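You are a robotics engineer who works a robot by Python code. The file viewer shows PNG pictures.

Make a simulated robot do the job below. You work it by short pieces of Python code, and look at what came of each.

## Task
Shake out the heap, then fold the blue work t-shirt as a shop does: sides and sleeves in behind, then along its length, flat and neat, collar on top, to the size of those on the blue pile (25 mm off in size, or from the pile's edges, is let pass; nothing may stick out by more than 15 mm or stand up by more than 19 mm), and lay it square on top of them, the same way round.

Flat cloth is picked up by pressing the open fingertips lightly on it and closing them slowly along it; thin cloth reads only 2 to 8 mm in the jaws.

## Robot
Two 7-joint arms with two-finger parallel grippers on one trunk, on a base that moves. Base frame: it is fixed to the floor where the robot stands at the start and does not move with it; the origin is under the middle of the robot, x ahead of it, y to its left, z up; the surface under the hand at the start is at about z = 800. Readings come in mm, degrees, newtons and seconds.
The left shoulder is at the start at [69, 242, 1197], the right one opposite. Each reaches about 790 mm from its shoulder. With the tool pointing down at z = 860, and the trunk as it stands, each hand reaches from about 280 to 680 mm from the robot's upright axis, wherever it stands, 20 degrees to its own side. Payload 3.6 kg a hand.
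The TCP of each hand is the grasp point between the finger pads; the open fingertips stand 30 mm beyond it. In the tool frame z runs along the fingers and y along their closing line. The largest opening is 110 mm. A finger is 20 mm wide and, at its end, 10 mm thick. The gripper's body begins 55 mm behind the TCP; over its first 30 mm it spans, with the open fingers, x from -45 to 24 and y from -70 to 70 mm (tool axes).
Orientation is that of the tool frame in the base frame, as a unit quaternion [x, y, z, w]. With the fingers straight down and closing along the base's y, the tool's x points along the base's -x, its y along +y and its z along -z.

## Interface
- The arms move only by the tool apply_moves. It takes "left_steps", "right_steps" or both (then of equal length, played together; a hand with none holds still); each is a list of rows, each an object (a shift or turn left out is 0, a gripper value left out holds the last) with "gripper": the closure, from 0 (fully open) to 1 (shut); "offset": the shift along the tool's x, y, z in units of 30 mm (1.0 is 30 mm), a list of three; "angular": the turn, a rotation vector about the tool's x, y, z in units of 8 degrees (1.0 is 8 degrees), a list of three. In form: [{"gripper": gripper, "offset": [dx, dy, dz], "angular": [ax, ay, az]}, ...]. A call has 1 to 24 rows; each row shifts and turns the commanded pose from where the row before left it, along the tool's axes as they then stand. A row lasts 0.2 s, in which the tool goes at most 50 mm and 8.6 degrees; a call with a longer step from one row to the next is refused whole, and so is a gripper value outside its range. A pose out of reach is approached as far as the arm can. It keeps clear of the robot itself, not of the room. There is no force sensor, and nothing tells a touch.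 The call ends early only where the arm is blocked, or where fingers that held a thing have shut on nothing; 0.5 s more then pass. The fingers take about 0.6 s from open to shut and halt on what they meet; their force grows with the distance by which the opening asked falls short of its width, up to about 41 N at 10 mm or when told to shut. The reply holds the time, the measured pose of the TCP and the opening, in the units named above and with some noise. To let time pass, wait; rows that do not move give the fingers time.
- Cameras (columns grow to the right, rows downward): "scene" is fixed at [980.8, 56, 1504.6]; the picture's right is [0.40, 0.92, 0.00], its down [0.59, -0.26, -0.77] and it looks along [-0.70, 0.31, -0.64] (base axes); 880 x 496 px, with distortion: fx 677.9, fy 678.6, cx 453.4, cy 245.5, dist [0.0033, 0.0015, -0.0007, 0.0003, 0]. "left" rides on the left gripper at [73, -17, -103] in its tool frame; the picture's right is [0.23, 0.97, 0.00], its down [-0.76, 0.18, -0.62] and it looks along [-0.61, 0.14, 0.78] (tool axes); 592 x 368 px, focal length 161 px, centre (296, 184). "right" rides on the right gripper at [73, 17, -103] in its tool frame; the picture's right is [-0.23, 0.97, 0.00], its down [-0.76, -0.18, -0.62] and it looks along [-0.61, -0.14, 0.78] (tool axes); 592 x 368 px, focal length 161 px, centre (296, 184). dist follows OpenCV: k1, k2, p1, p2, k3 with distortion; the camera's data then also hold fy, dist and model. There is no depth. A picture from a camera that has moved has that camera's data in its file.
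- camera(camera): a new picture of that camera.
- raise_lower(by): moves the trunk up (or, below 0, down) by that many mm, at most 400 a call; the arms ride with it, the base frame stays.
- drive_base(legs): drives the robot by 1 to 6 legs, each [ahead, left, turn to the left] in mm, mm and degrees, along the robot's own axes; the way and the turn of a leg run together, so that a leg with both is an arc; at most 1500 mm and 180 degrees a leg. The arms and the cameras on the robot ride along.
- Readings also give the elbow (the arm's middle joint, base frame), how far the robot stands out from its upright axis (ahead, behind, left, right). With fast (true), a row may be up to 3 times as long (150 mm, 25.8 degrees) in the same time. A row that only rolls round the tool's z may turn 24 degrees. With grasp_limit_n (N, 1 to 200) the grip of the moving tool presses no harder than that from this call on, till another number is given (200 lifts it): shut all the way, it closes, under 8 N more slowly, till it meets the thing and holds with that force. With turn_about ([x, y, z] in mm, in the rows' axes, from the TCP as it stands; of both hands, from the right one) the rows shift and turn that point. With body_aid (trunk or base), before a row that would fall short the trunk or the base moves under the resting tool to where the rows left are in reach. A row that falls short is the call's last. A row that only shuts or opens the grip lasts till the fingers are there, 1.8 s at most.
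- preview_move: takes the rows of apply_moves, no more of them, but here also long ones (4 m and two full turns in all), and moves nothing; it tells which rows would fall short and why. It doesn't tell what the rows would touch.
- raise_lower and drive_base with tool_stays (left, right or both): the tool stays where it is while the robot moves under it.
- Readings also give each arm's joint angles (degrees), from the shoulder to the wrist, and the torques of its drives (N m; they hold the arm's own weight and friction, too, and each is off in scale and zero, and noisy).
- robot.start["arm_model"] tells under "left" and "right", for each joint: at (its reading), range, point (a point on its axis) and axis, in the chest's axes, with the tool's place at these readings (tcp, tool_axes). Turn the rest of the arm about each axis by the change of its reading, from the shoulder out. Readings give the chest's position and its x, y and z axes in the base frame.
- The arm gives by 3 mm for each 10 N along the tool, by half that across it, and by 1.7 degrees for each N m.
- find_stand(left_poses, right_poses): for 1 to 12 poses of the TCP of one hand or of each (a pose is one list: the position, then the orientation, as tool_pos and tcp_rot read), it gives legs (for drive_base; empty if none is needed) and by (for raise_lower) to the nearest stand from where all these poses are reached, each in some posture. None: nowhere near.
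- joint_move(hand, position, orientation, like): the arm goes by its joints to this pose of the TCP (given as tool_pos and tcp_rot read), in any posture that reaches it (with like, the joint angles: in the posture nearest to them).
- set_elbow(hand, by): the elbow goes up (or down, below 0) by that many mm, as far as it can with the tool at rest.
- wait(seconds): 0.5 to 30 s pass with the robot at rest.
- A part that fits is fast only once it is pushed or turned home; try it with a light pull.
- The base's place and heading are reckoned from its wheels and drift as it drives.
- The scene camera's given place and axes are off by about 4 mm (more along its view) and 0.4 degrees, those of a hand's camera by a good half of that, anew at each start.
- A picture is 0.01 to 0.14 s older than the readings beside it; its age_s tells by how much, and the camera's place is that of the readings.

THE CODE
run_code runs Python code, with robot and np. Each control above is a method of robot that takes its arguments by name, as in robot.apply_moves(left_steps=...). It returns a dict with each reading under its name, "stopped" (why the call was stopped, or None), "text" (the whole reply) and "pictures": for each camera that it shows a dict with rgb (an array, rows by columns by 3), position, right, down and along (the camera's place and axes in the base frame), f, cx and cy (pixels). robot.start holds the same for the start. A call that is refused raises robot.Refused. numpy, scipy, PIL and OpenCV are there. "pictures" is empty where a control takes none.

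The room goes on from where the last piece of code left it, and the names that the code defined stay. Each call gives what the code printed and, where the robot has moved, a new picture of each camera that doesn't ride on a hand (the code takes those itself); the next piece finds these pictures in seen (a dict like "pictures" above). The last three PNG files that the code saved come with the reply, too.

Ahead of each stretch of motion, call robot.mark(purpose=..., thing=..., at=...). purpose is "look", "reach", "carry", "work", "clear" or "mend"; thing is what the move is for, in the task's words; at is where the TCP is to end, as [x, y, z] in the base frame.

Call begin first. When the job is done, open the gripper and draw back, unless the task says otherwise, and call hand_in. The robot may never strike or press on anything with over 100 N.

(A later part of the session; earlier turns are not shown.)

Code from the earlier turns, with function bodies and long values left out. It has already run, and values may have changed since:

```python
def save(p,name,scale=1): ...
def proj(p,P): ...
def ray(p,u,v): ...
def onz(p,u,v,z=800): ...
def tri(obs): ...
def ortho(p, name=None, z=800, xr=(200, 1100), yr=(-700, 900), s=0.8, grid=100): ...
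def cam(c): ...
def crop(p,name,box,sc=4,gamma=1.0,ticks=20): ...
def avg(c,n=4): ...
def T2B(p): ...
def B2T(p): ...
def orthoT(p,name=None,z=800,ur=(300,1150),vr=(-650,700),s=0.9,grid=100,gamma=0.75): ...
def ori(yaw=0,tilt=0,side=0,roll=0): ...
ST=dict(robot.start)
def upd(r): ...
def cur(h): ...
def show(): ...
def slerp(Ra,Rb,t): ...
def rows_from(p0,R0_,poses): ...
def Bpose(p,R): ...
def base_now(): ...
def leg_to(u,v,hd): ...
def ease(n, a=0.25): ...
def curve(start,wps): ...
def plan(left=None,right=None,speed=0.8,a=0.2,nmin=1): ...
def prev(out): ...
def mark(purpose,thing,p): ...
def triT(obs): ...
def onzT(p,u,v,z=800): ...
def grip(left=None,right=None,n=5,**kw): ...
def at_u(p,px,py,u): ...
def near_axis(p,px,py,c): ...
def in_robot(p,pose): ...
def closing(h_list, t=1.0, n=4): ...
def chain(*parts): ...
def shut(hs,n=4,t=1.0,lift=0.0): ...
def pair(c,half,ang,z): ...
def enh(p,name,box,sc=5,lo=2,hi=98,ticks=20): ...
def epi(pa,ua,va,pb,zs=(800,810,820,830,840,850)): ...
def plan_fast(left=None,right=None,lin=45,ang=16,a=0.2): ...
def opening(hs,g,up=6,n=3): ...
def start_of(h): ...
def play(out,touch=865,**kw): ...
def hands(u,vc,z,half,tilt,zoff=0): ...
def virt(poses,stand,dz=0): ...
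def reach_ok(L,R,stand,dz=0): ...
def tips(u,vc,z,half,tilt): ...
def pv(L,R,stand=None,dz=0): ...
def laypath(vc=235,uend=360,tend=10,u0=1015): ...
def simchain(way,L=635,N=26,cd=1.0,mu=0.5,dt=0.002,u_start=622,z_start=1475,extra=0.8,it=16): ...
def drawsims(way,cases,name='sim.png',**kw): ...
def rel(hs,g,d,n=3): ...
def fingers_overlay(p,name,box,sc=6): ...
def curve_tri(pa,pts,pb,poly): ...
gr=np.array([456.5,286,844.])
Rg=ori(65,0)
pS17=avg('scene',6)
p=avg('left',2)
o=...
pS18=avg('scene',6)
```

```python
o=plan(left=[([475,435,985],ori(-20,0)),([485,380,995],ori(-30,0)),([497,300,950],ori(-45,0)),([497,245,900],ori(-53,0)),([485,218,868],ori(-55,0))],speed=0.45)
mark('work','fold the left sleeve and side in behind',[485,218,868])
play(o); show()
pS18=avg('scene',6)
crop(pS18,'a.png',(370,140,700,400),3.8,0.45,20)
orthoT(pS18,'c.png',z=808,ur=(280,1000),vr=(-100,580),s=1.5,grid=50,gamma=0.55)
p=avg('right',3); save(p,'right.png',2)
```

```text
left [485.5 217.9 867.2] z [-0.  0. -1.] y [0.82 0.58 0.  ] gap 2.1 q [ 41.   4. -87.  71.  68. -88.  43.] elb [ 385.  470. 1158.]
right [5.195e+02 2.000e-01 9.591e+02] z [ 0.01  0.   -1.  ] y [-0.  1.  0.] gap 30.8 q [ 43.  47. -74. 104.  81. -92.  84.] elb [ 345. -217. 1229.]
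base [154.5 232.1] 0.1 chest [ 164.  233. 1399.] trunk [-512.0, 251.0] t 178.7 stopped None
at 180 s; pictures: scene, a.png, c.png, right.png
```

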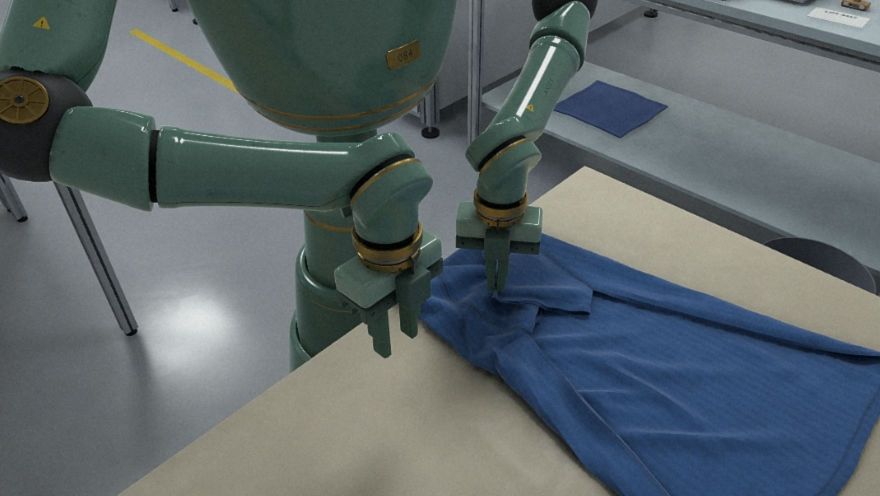

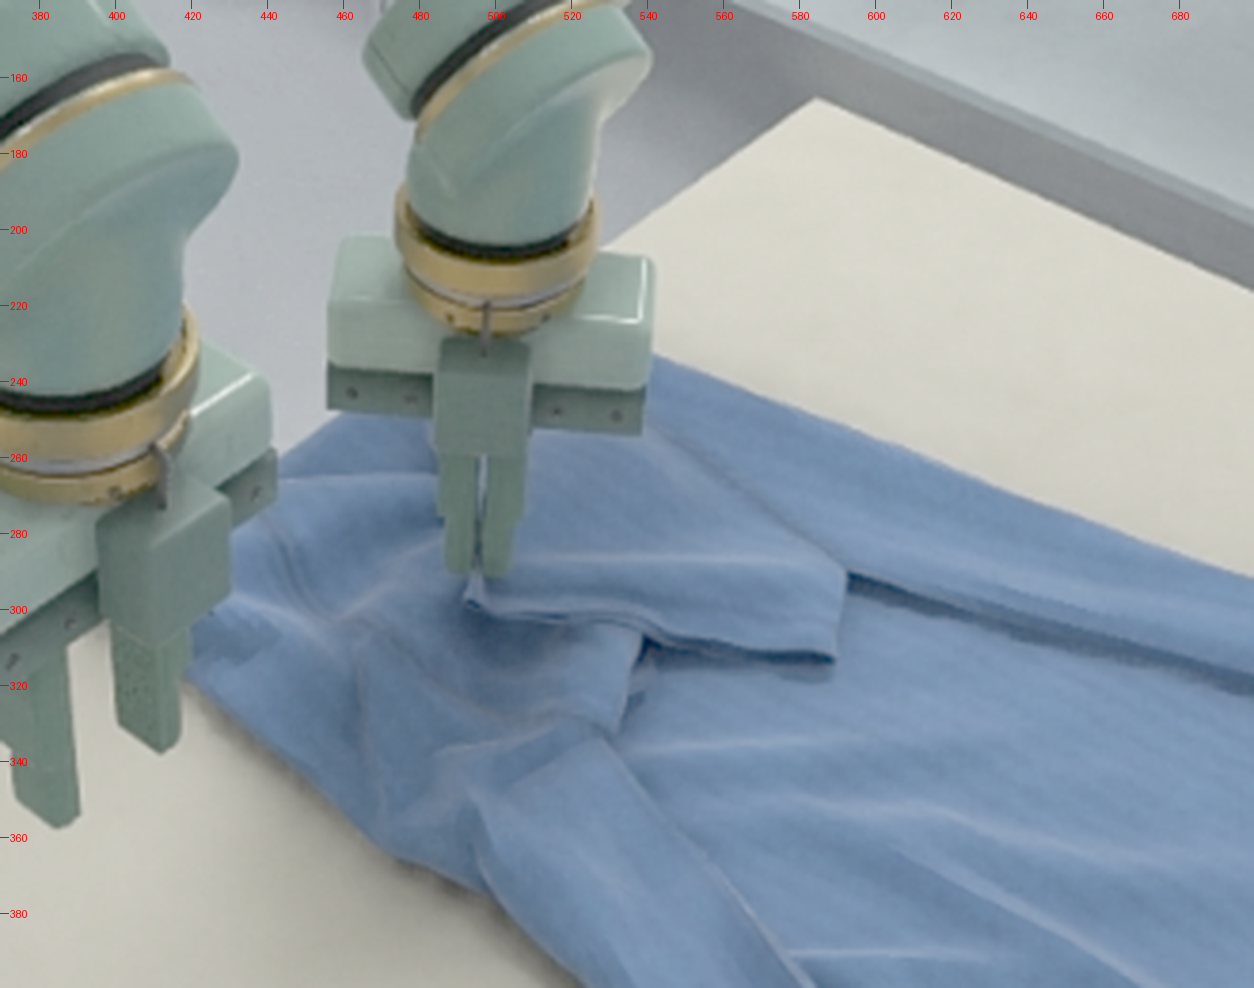

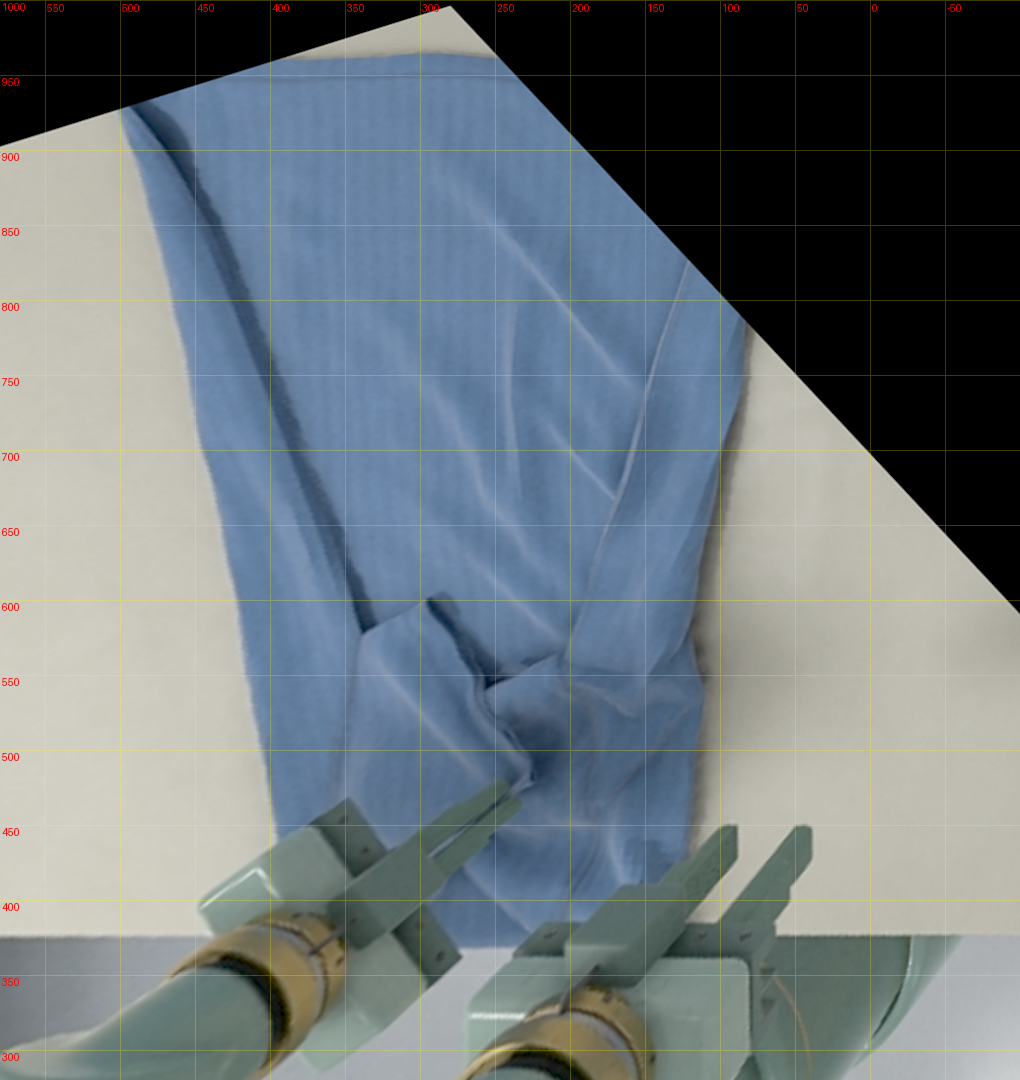

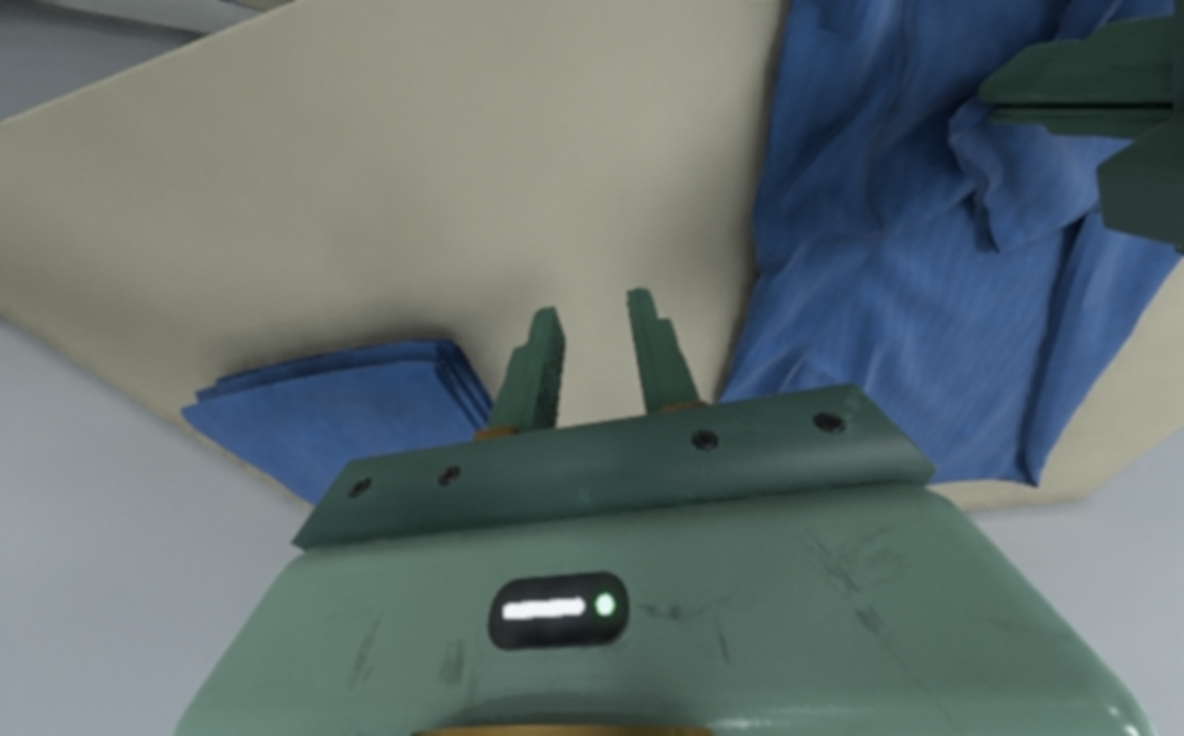

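```python
o=plan(left=[([468,207,864],ori(-58,0)),([456,202,853],ori(-60,0))],speed=0.2)
mark('work','fold the left sleeve and side in behind',[456,202,853])
play(o); show()
pS18=avg('scene',6)
crop(pS18,'a.png',(370,140,700,400),3.8,0.45,20)
orthoT(pS18,'c.png',z=810,ur=(280,1000),vr=(-100,580),s=1.5,grid=50,gamma=0.55)
p=avg('left',3); save(p,'left.png',2)
```

```text
left [455.6 201.6 853.3] z [-0.  0. -1.] y [ 0.87  0.5  -0.  ] gap 2.1 q [ 39.   2. -90.  70.  65. -87.  41.] elb [ 373.  458. 1149.]
right [5.195e+02 1.000e-01 9.591e+02] z [ 0.01  0.   -1.  ] y [-0.  1.  0.] gap 30.8 q [ 43.  47. -74. 104.  81. -92.  84.] elb [ 345. -217. 1229.]
base [154.5 232.1] 0.1 chest [ 164.  233. 1399.] trunk [-512.0, 251.0] t 180.8 stopped None
at 181 s; pictures: scene, a.png, c.png, left.png
```

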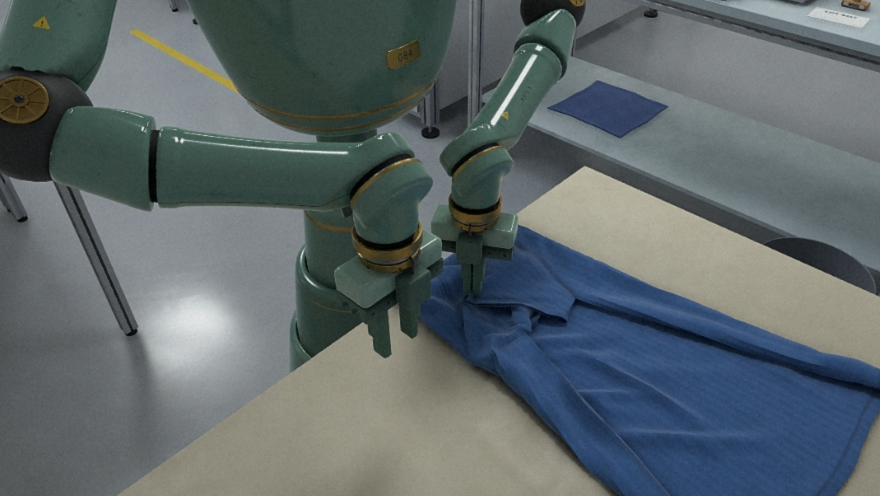

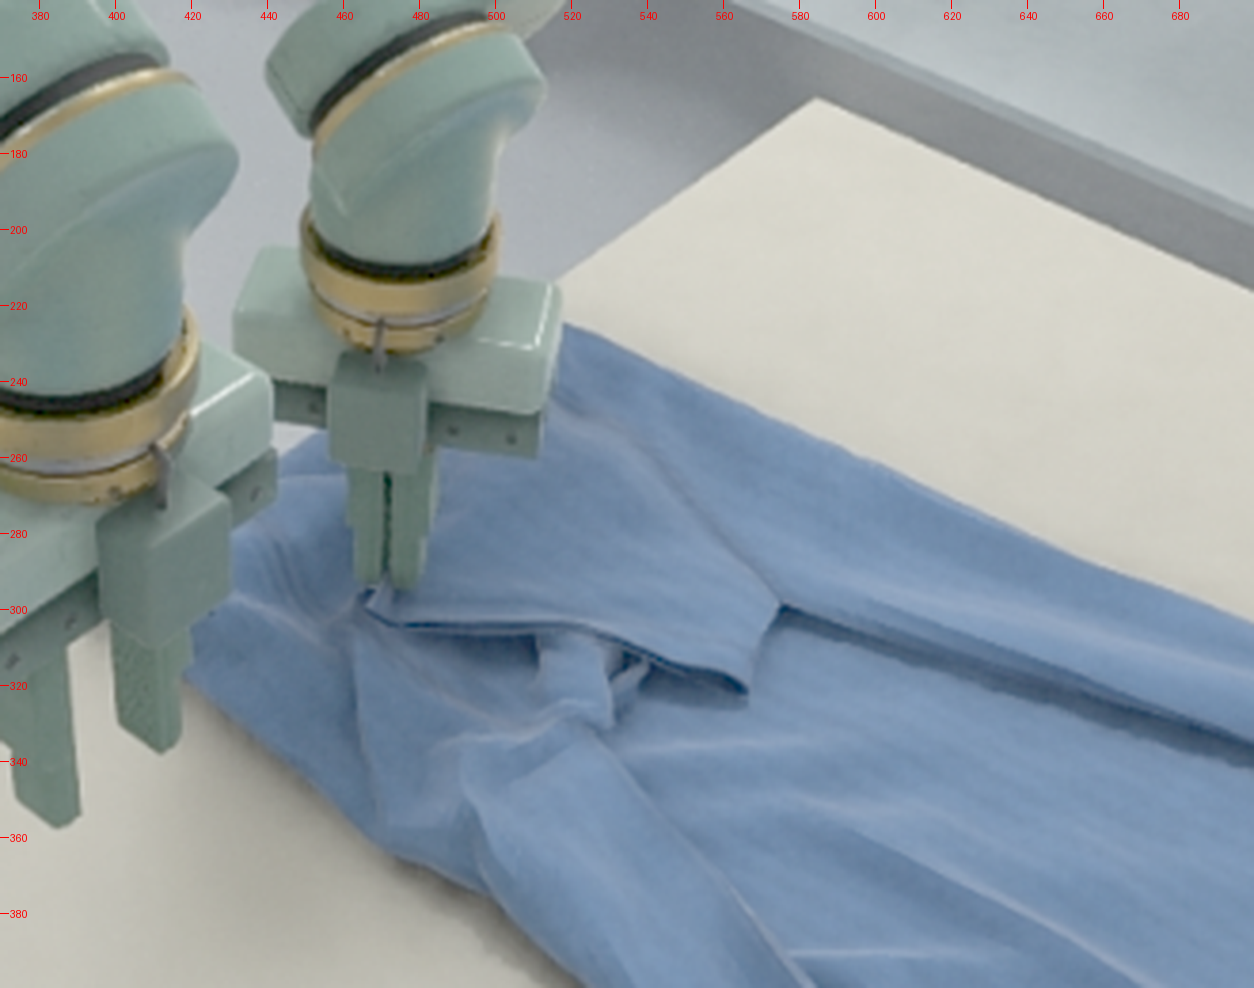

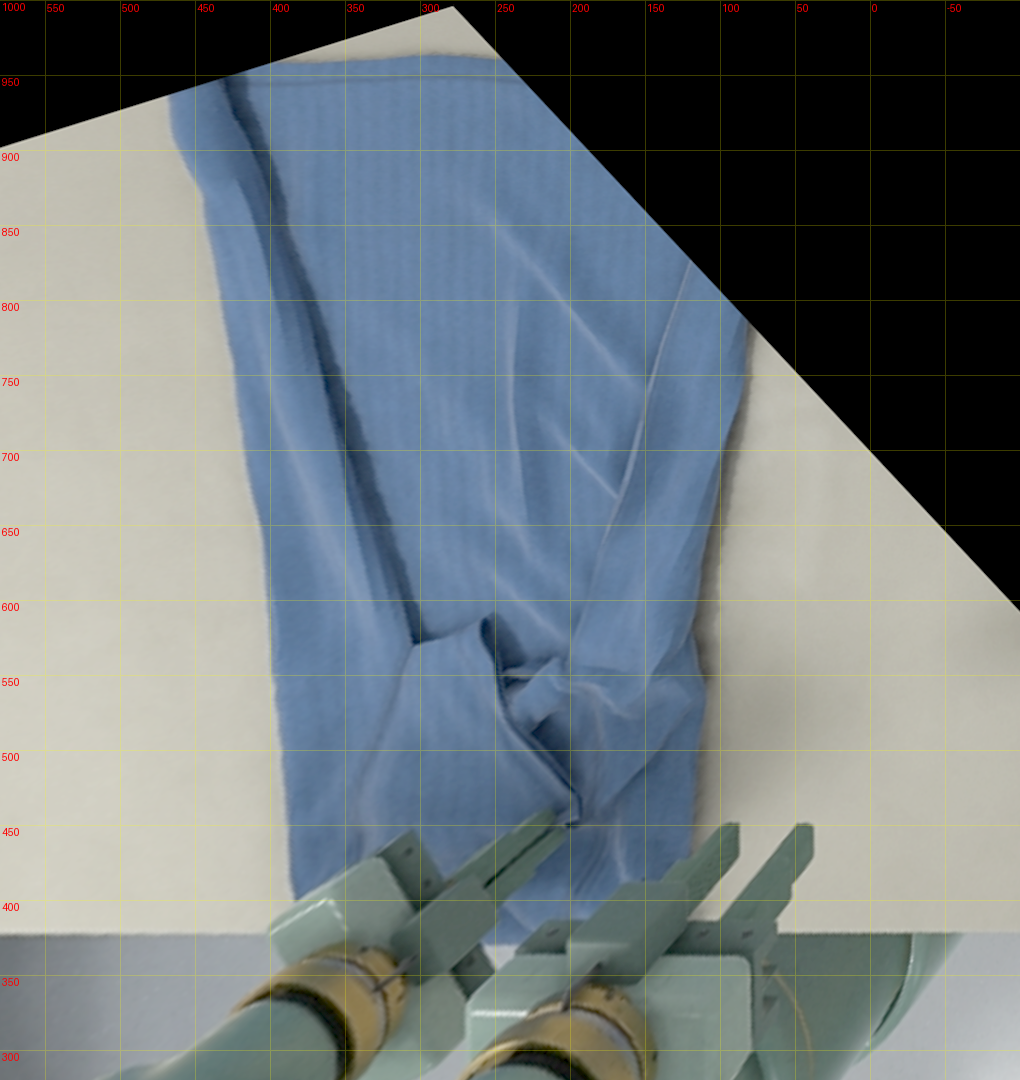

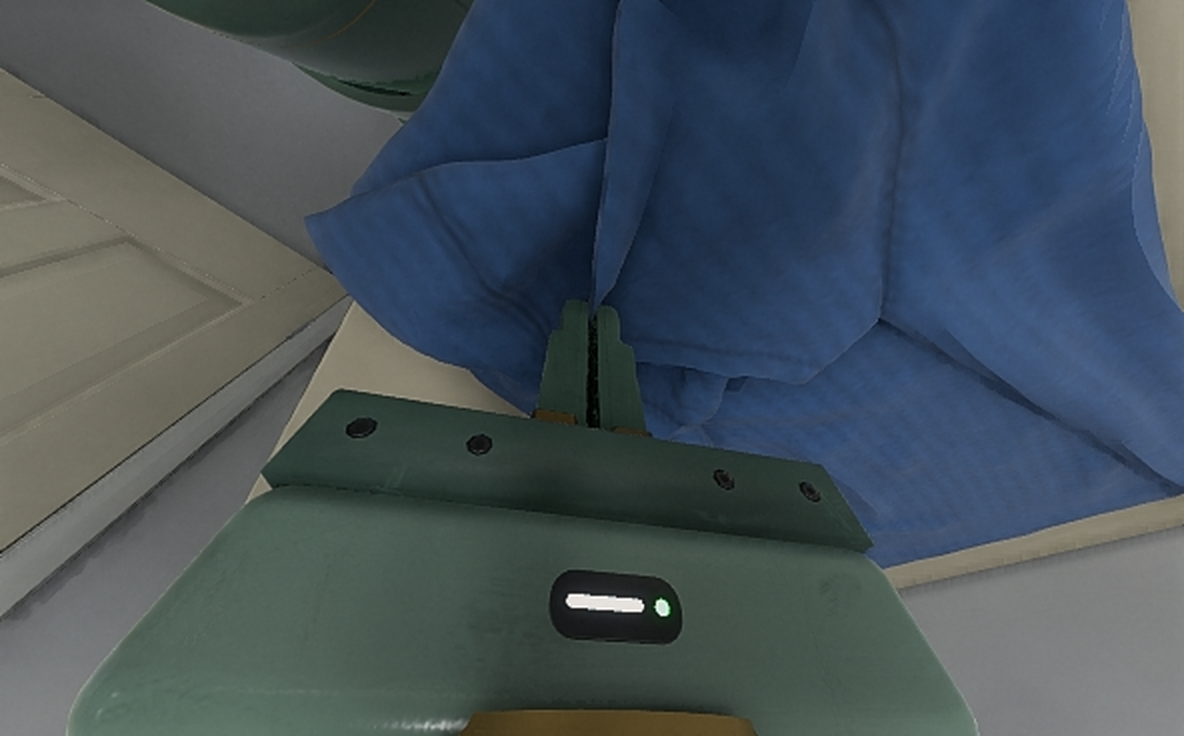

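```python
o=chain(lambda:rel(['left'],0.72,[-10,-7,2],3),
        lambda:plan(left=[([450,200,915],ori(-55,0)),([580,330,1120],ori(-25,15),0.65),([700,400,1230],ori(-10,30),0.62)],right=[([700,70,1230],ori(10,30),0.62)],speed=0.9))
print(len(o['left']),prev(o))
mark('reach','the hem corners of the t-shirt',[700,400,980])
play(o); show()
pL19=avg('left',3)
r=upd(robot.raise_lower(by=-250)); LAST={'left':None,'right':None}; print(r['stopped']); show(); print(ST['chest axes'],ST['stands out'])
pS19=avg('scene',6);pL20=avg('left',4);pR20=avg('right',4)
orthoT(pS19,'a.png',z=810,ur=(280,1000),vr=(-100,580),s=1.5,grid=50,gamma=0.55)
orthoT(pL20,'b.png',z=808,ur=(600,1060),vr=(-50,580),s=1.9,grid=50,gamma=0.55)
orthoT(pR20,'c.png',z=808,ur=(600,1060),vr=(-50,580),s=1.9,grid=50,gamma=0.55)
```

```text
18 every row is in reach
right off by [ 2.7  1.1 -0.9]
left [ 701.7  400.8 1229.5] z [ 0.49 -0.09 -0.87] y [ 0.18  0.98 -0.  ] gap 41.3 q [  69.   35.  -59.  101.   86. -107.   78.] elb [ 437.  634. 1307.]
right [ 702.7   71.1 1229.1] z [ 0.49  0.09 -0.87] y [-0.18  0.98  0.  ] gap 42.7 q [  72.   36.  -64.  100.   87. -104.   79.] elb [ 441. -169. 1319.]
base [154.5 232.1] 0.1 chest [ 164.  233. 1398.] trunk [-512.0, 251.0] t 185.3 stopped None
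None
left [701.3 400.  979.9] z [ 0.49 -0.09 -0.87] y [ 0.18  0.98 -0.  ] gap 41.3 q [  82.   43.  -67.  115.   90. -107.   90.] elb [ 478.  667. 1076.]
right [702.3  70.3 979.9] z [ 0.49  0.09 -0.87] y [-0.18  0.98  0.  ] gap 42.7 q [  84.   42.  -69.  115.   91. -106.   90.] elb [ 482. -198. 1083.]
base [154.5 232.1] 0.1 chest [ 222.  233. 1149.] trunk [-262.0, 501.0] t 188.9 stopped None
[[0.9032, 0.3877, -0.1841], [-0.3944, 0.9189, 0.0], [0.1692, 0.0726, 0.9829]] [580.0, 320.0, 500.0, 500.0]
at 189 s; pictures: scene, a.png, b.png, c.png
```

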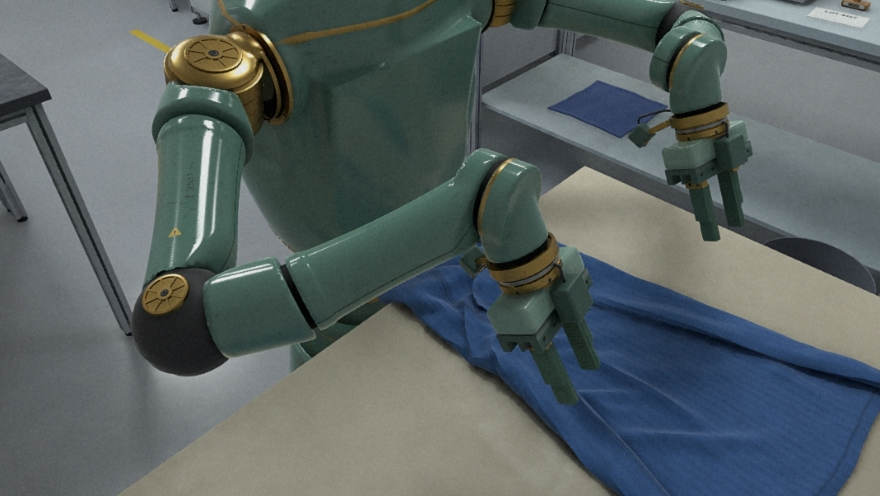

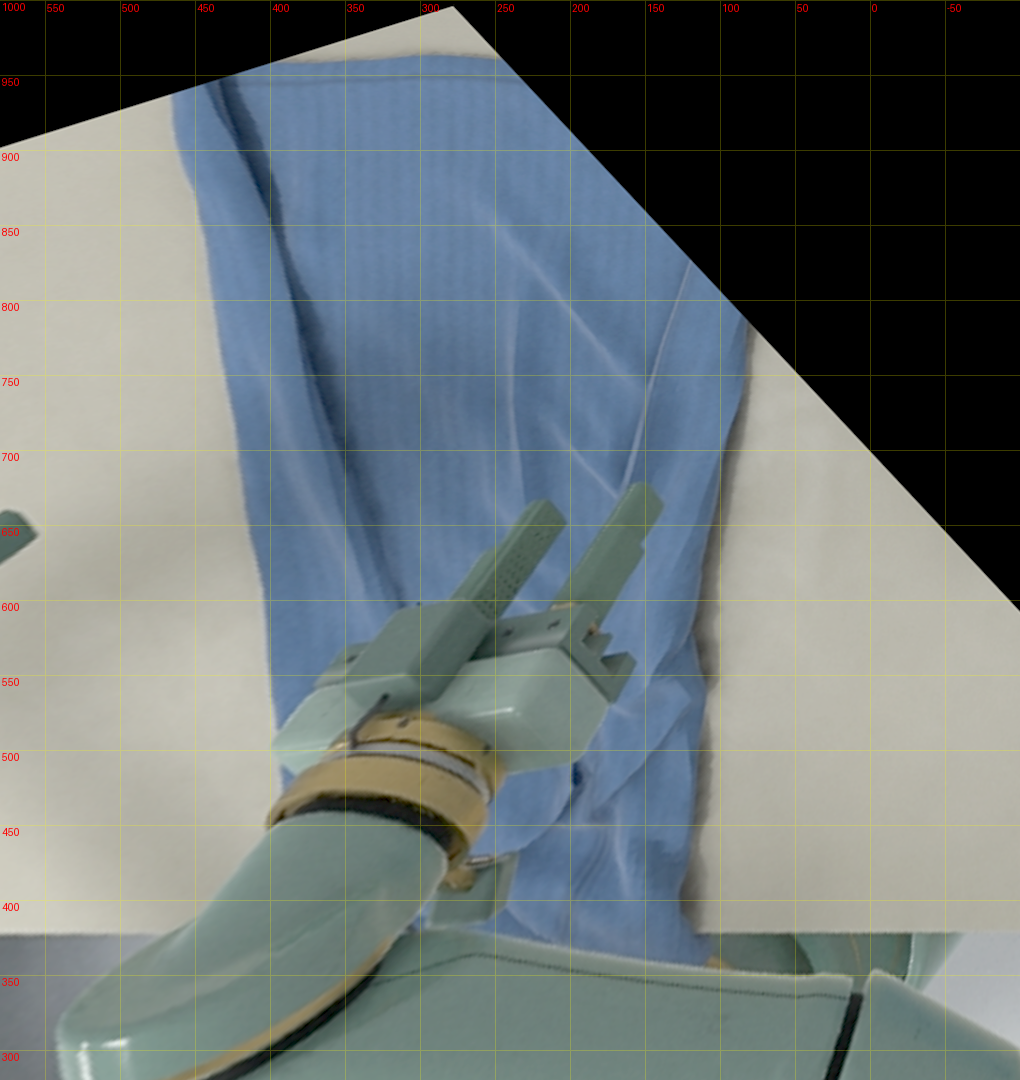

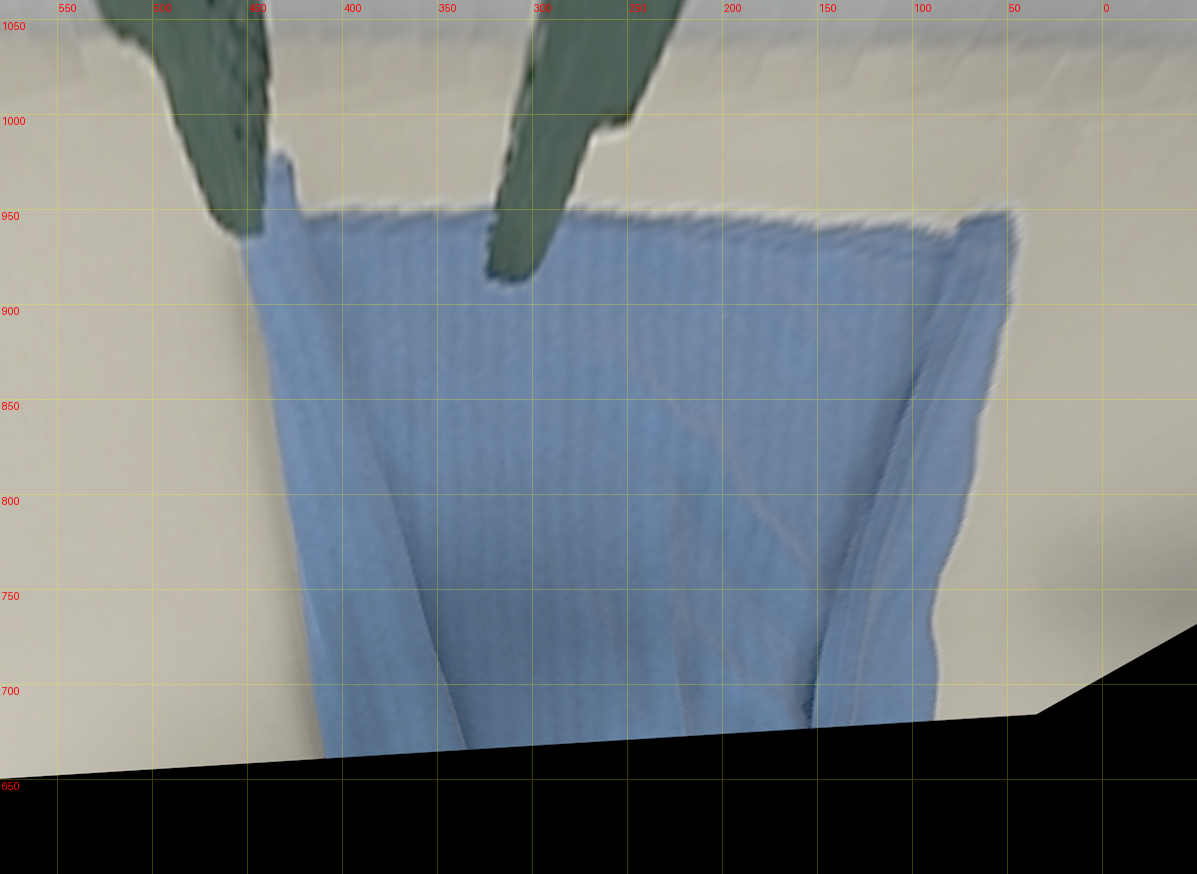

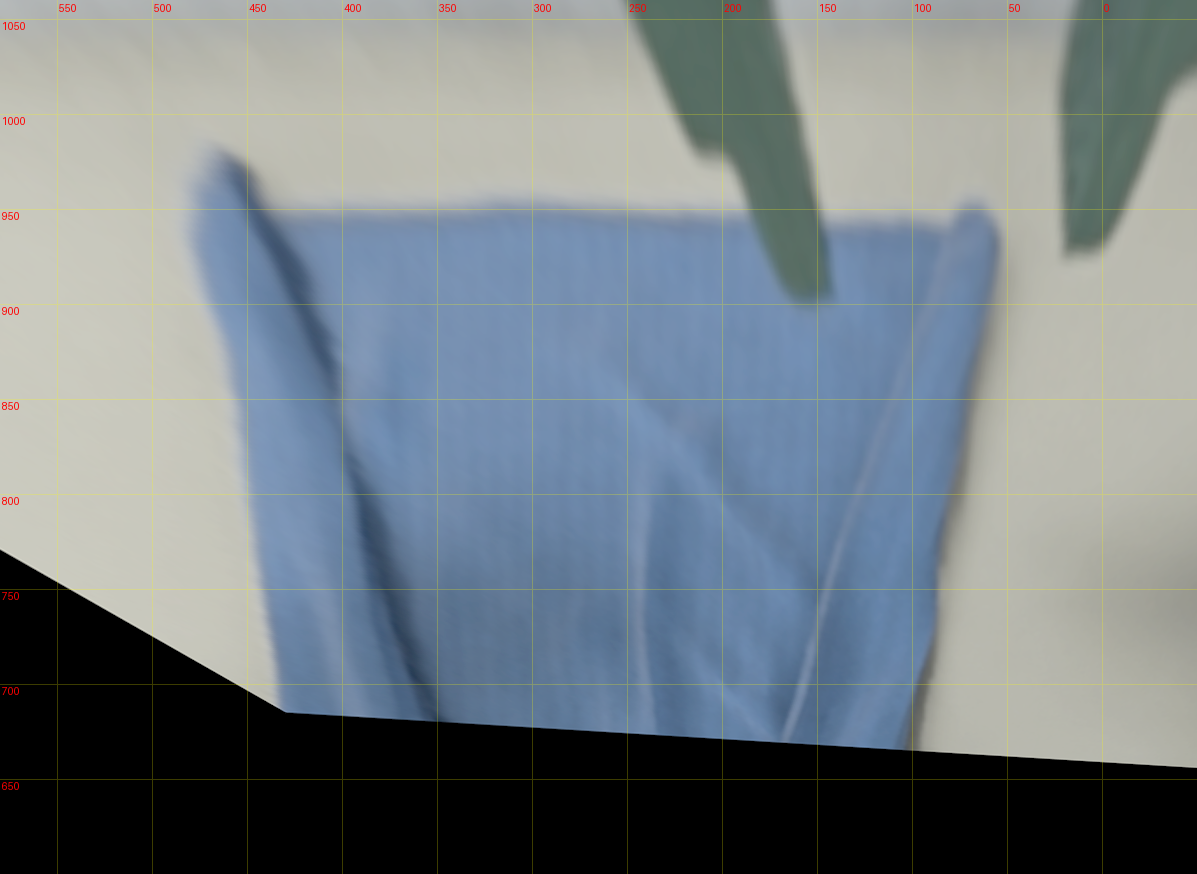

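```python
show()
```

```text
left [701.3 400.  979.9] z [ 0.49 -0.09 -0.87] y [ 0.18  0.98 -0.  ] gap 41.3 q [  82.   43.  -67.  115.   90. -107.   90.] elb [ 478.  667. 1076.]
right [702.3  70.3 979.9] z [ 0.49  0.09 -0.87] y [-0.18  0.98  0.  ] gap 42.7 q [  84.   42.  -69.  115.   91. -106.   90.] elb [ 482. -198. 1083.]
base [154.5 232.1] 0.1 chest [ 222.  233. 1149.] trunk [-262.0, 501.0] t 188.9 stopped None
at 189 s; pictures: none, as the robot has not moved
```

```python
pS21=avg('scene',4); pL21=avg('left',4); pR21=avg('right',4)
save(pS21,'s.png',1.6); 
crop(pL21,'l.png',(0,0,592,368),2.4,0.75,40); crop(pR21,'r.png',(0,0,592,368),2.4,0.75,40)
```

```text
at 189 s; pictures: s.png, l.png, r.png
```

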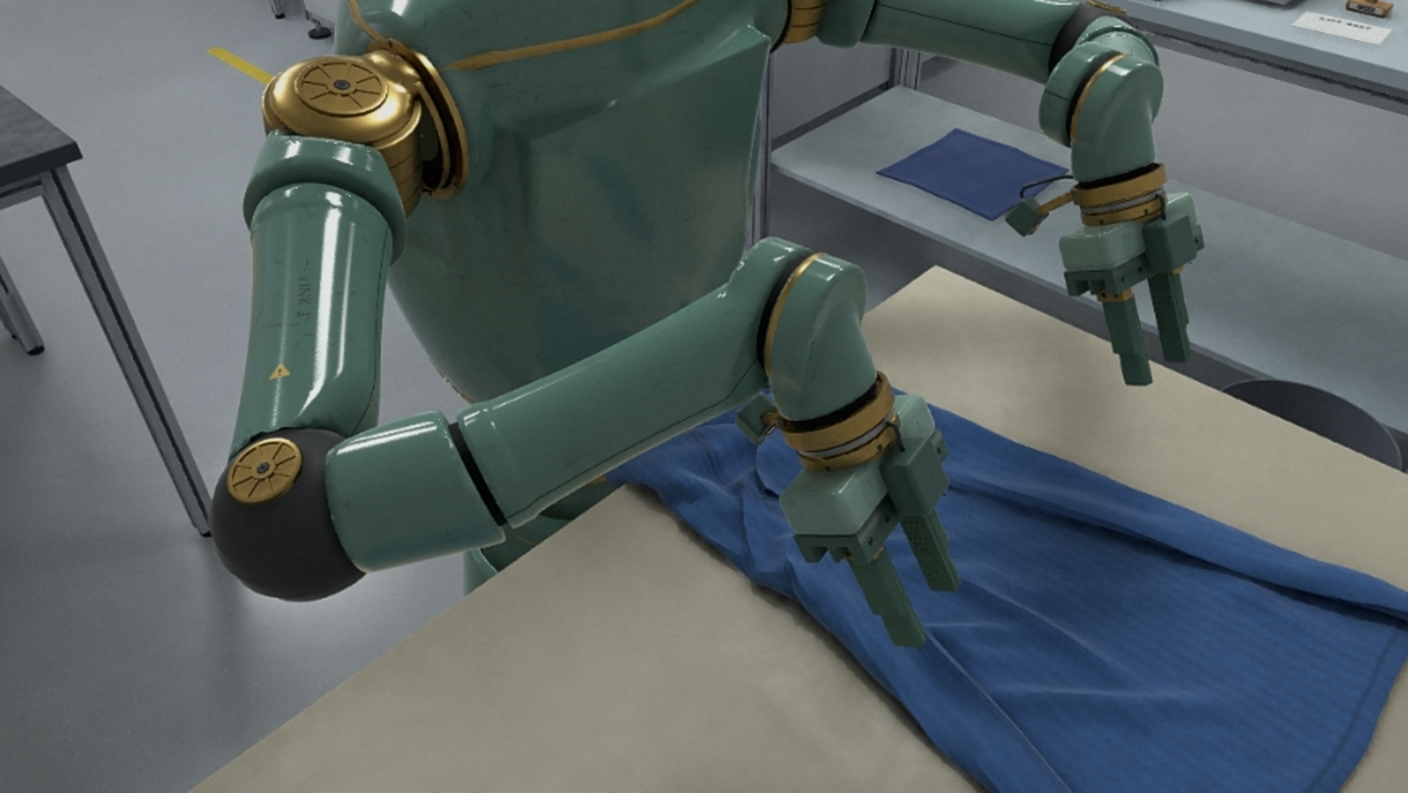

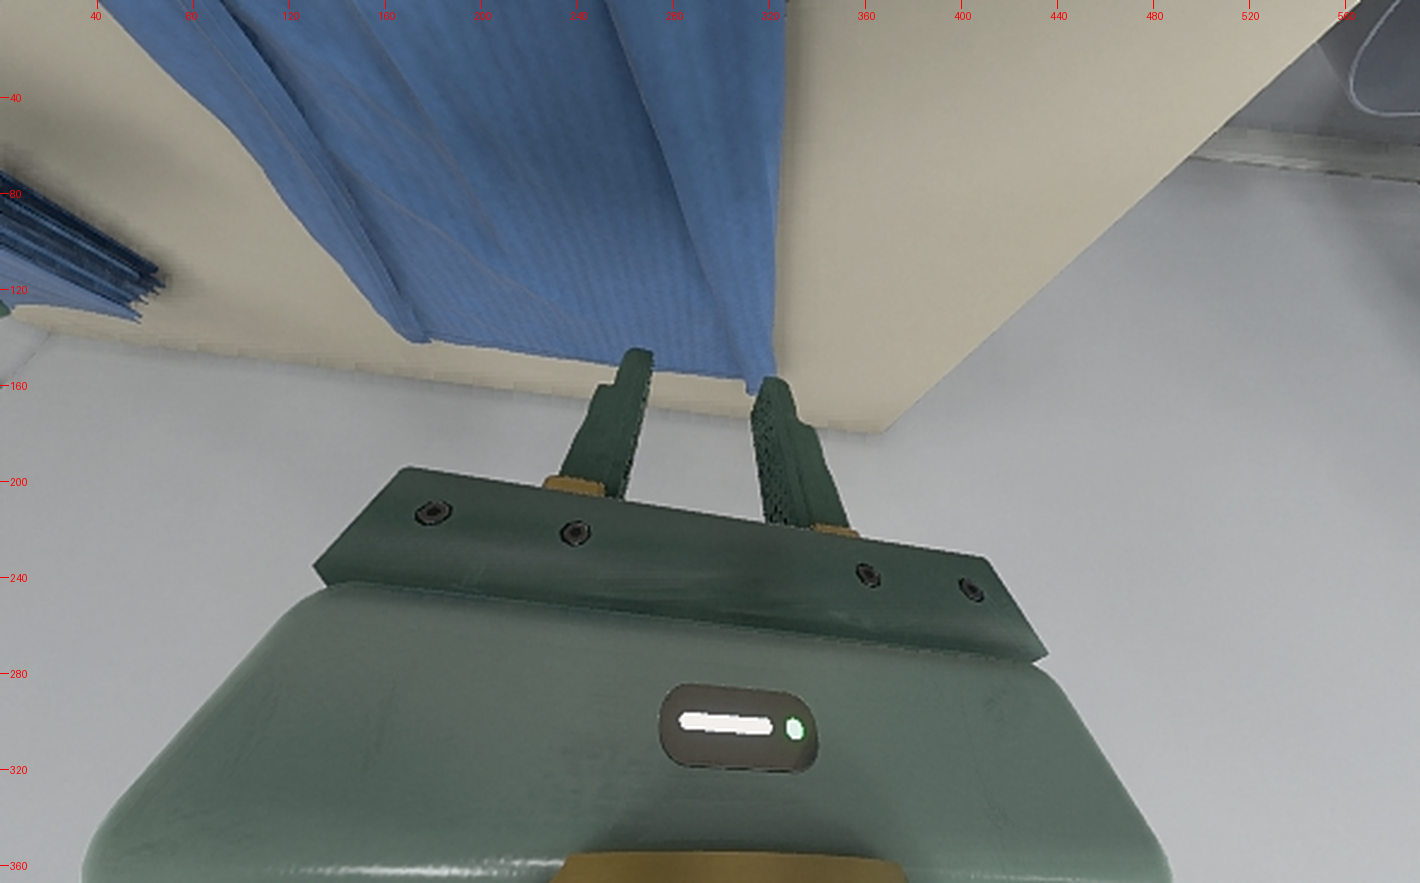

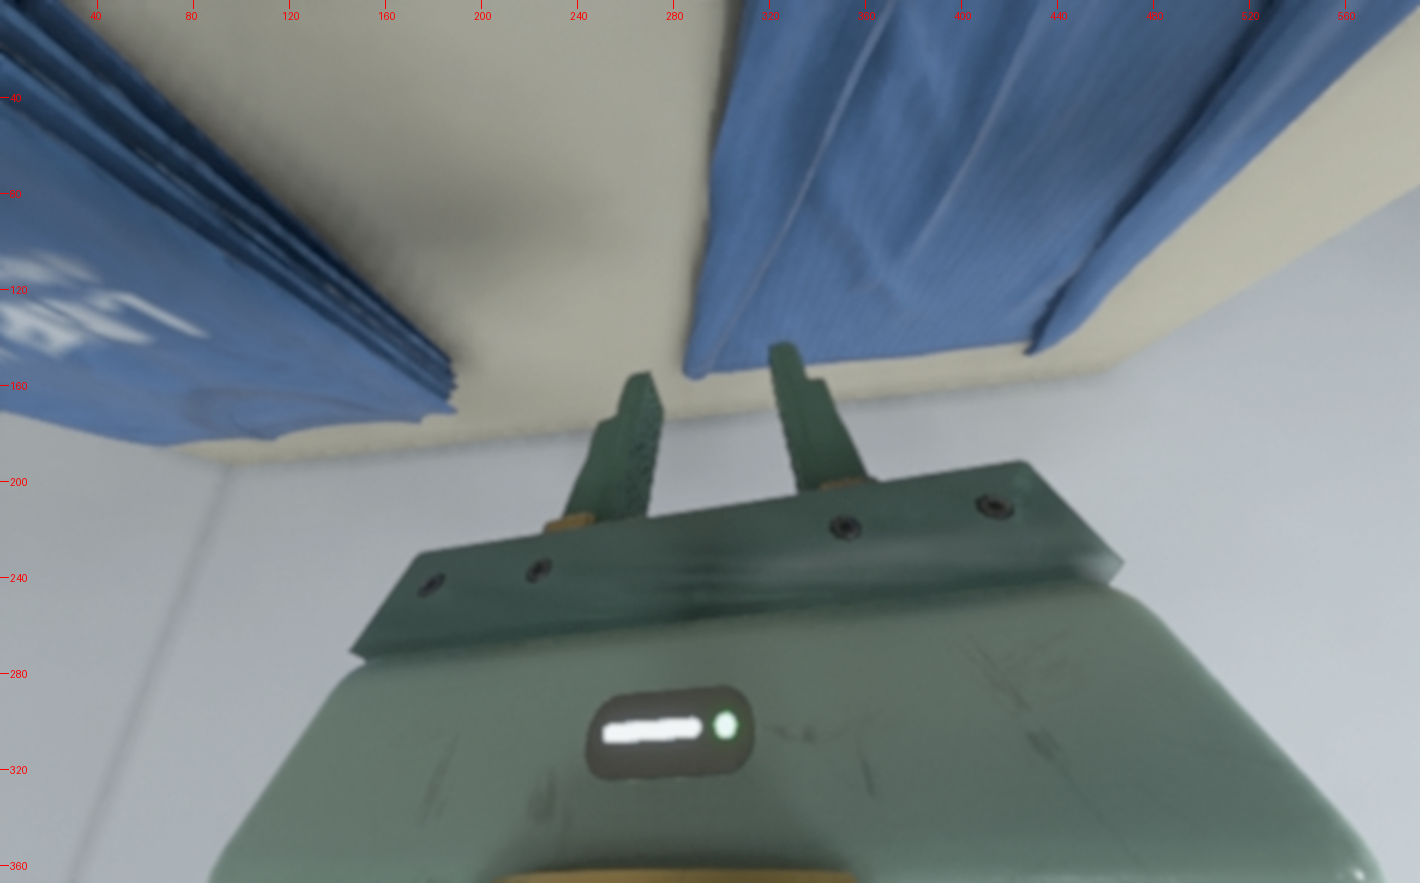

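```python
crop(pL21,'l.png',(140,90,340,180),7,0.7,10); crop(pR21,'r.png',(260,90,470,180),7,0.7,10)
for t in (35,45,55):
    a=np.radians(t)
    L=(np.array([930-28*np.sin(a),440,806+28*np.cos(a)+10*np.sin(a)]),ori(0,t)); R=(np.array([925-28*np.sin(a),70,806+28*np.cos(a)+10*np.sin(a)]),ori(0,t))
    print(t,L[0].round(),pv([L],[R]))
```

```text
35 [914. 440. 835.] every row is in reach
45 [910. 440. 833.] every row is in reach
55 [907. 440. 830.] every row is in reach
at 189 s; pictures: scene, l.png, r.png
```

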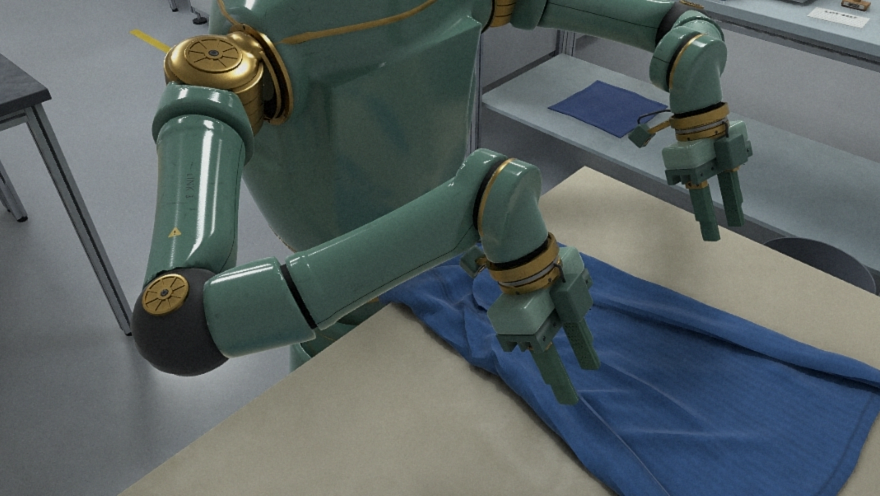

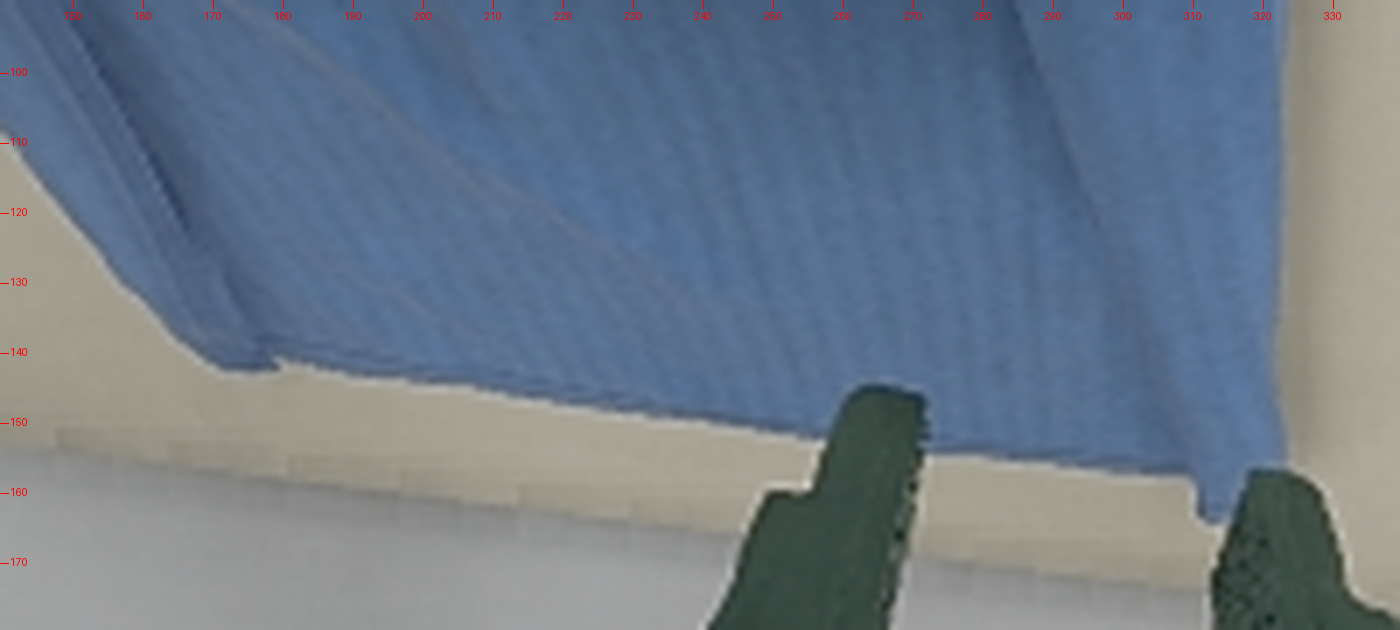

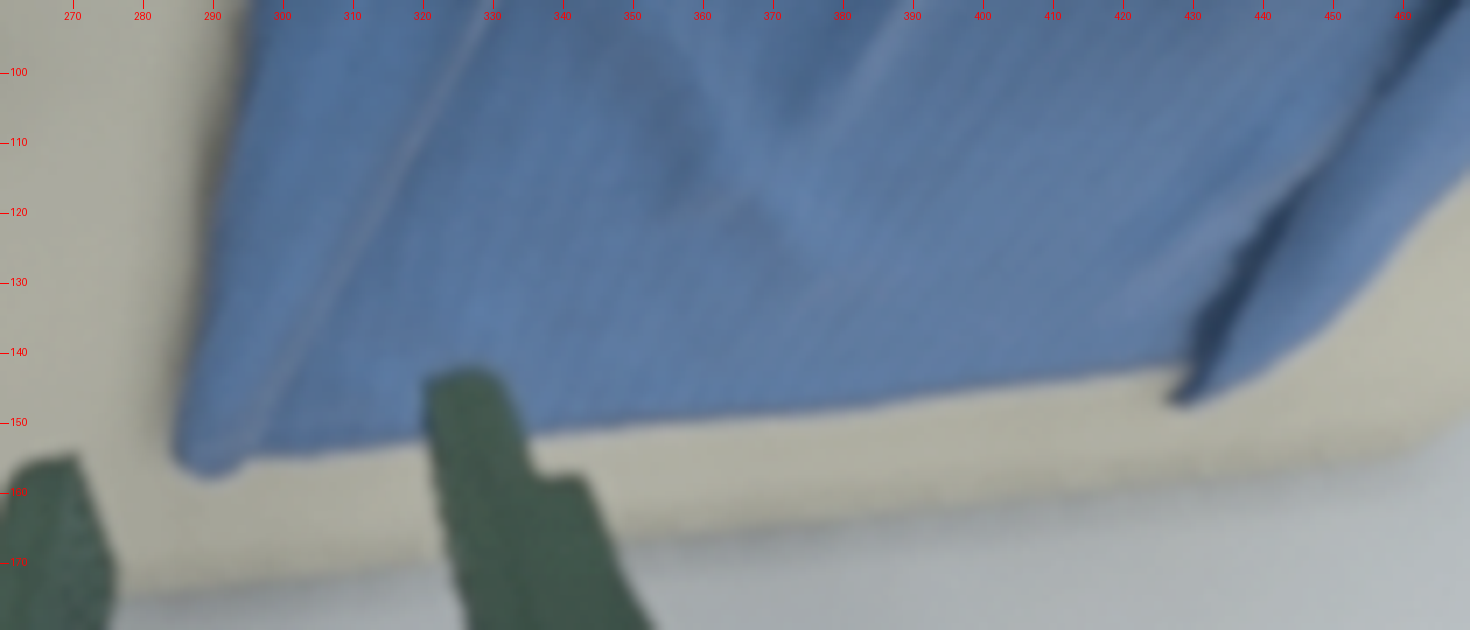

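```python
print('left corner',triT([(pL21,312,164),(pR21,427,147)]))
print('right corner',triT([(pL21,179,142),(pR21,294,156)]))
print('right outer',onzT(pR21,284.5,153,812),onzT(pL21,169,141,812))
print('left outer',onzT(pL21,323,155,812),onzT(pL21,322,135,810))
for x,y in [(200,143.5),(250,151.5),(300,157)]: print(onzT(pL21,x,y,804))
for x,y in [(300,155),(350,151),(420,142.5)]: print(onzT(pR21,x,y,804))
for t in (15,20,25,30):
    a=np.radians(t)
    L=(np.array([935-28*np.sin(a),440,806+28*np.cos(a)+10*np.sin(a)]),ori(0,t)); R=(np.array([930-28*np.sin(a),70,806+28*np.cos(a)+10*np.sin(a)]),ori(0,t))
    L2=(np.array([945-28*np.sin(a),310,816+28*np.cos(a)+10*np.sin(a)]),ori(0,t)); R2=(np.array([940-28*np.sin(a),215,816+28*np.cos(a)+10*np.sin(a)]),ori(0,t))
    print(t,L[0].round(),pv([L,L2],[R,R2]))
```

```text
left corner (array([950.8, 428.8, 822.5]), array([1., 1.]))
right corner (array([939.6,  78.1, 810.8]), array([0.6, 0.6]))
right outer [920.8  55.4 812. ] [937.3  53.5 812. ]
left outer [921.5 451.6 812. ] [852.2 437.1 810. ]
[945.  128.7 804. ]
[956.4 260.2 804. ]
[955.4 395.6 804. ]
[949.8  94.4 804. ]
[957.  229.6 804. ]
[952.8 419.1 804. ]
15 [928. 440. 836.] left hand would fall short: row 1, 2 (row 1: the arm is stretched; short by 45.0 mm and 3.0 degrees; the last pose is in reach with the trunk moved by -200.0 mm; with body_aid the robot looks for a place from which the rows are in reach) | right hand would fall short: row 1, 2 (row 1: the arm is stretched; short by 42.0 mm and 3.0 degrees; the last pose is in reach with the trunk moved by -200.0 mm; with body_aid the robot looks for a place from which the rows are in reach)
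20 [925. 440. 836.] left hand would fall short: row 1, 2 (row 1: the arm is stretched; short by 31.0 mm and 2.0 degrees; the last pose is in reach with the trunk moved by -250.0 mm; with body_aid the robot looks for a place from which the rows are in reach) | right hand would fall short: row 1, 2 (row 1: the arm is stretched; short by 29.0 mm and 2.0 degrees; the last pose is in reach with the trunk moved by -150.0 mm; with body_aid the robot looks for a place from which the rows are in reach)
25 [923. 440. 836.] left hand would fall short: row 1, 2 (row 1: the arm is stretched; short by 16.0 mm and 1.0 degrees; the last pose is in reach with the trunk moved by -200.0 mm; with body_aid the robot looks for a place from which the rows are in reach) | right hand would fall short: row 1, 2 (row 1: the arm is stretched; short by 14.0 mm and 1.0 degrees; the last pose is in reach with the trunk moved by -250.0 mm; with body_aid the robot looks for a place from which the rows are in reach)
30 [921. 440. 835.] left hand would fall short: row 2 (row 2: the arm is stretched; short by 130.0 mm and 0.0 degrees; the last pose is in reach with the trunk moved by -150.0 mm; with body_aid the robot looks for a place from which the rows are in reach) | right hand would fall short: row 2 (row 2: the arm is stretched; short by 134.0 mm and 0.0 degrees; the last pose is in reach with the trunk moved by -200.0 mm; with body_aid the robot looks for a place from which the rows are in reach)
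at 189 s; pictures: scene
```

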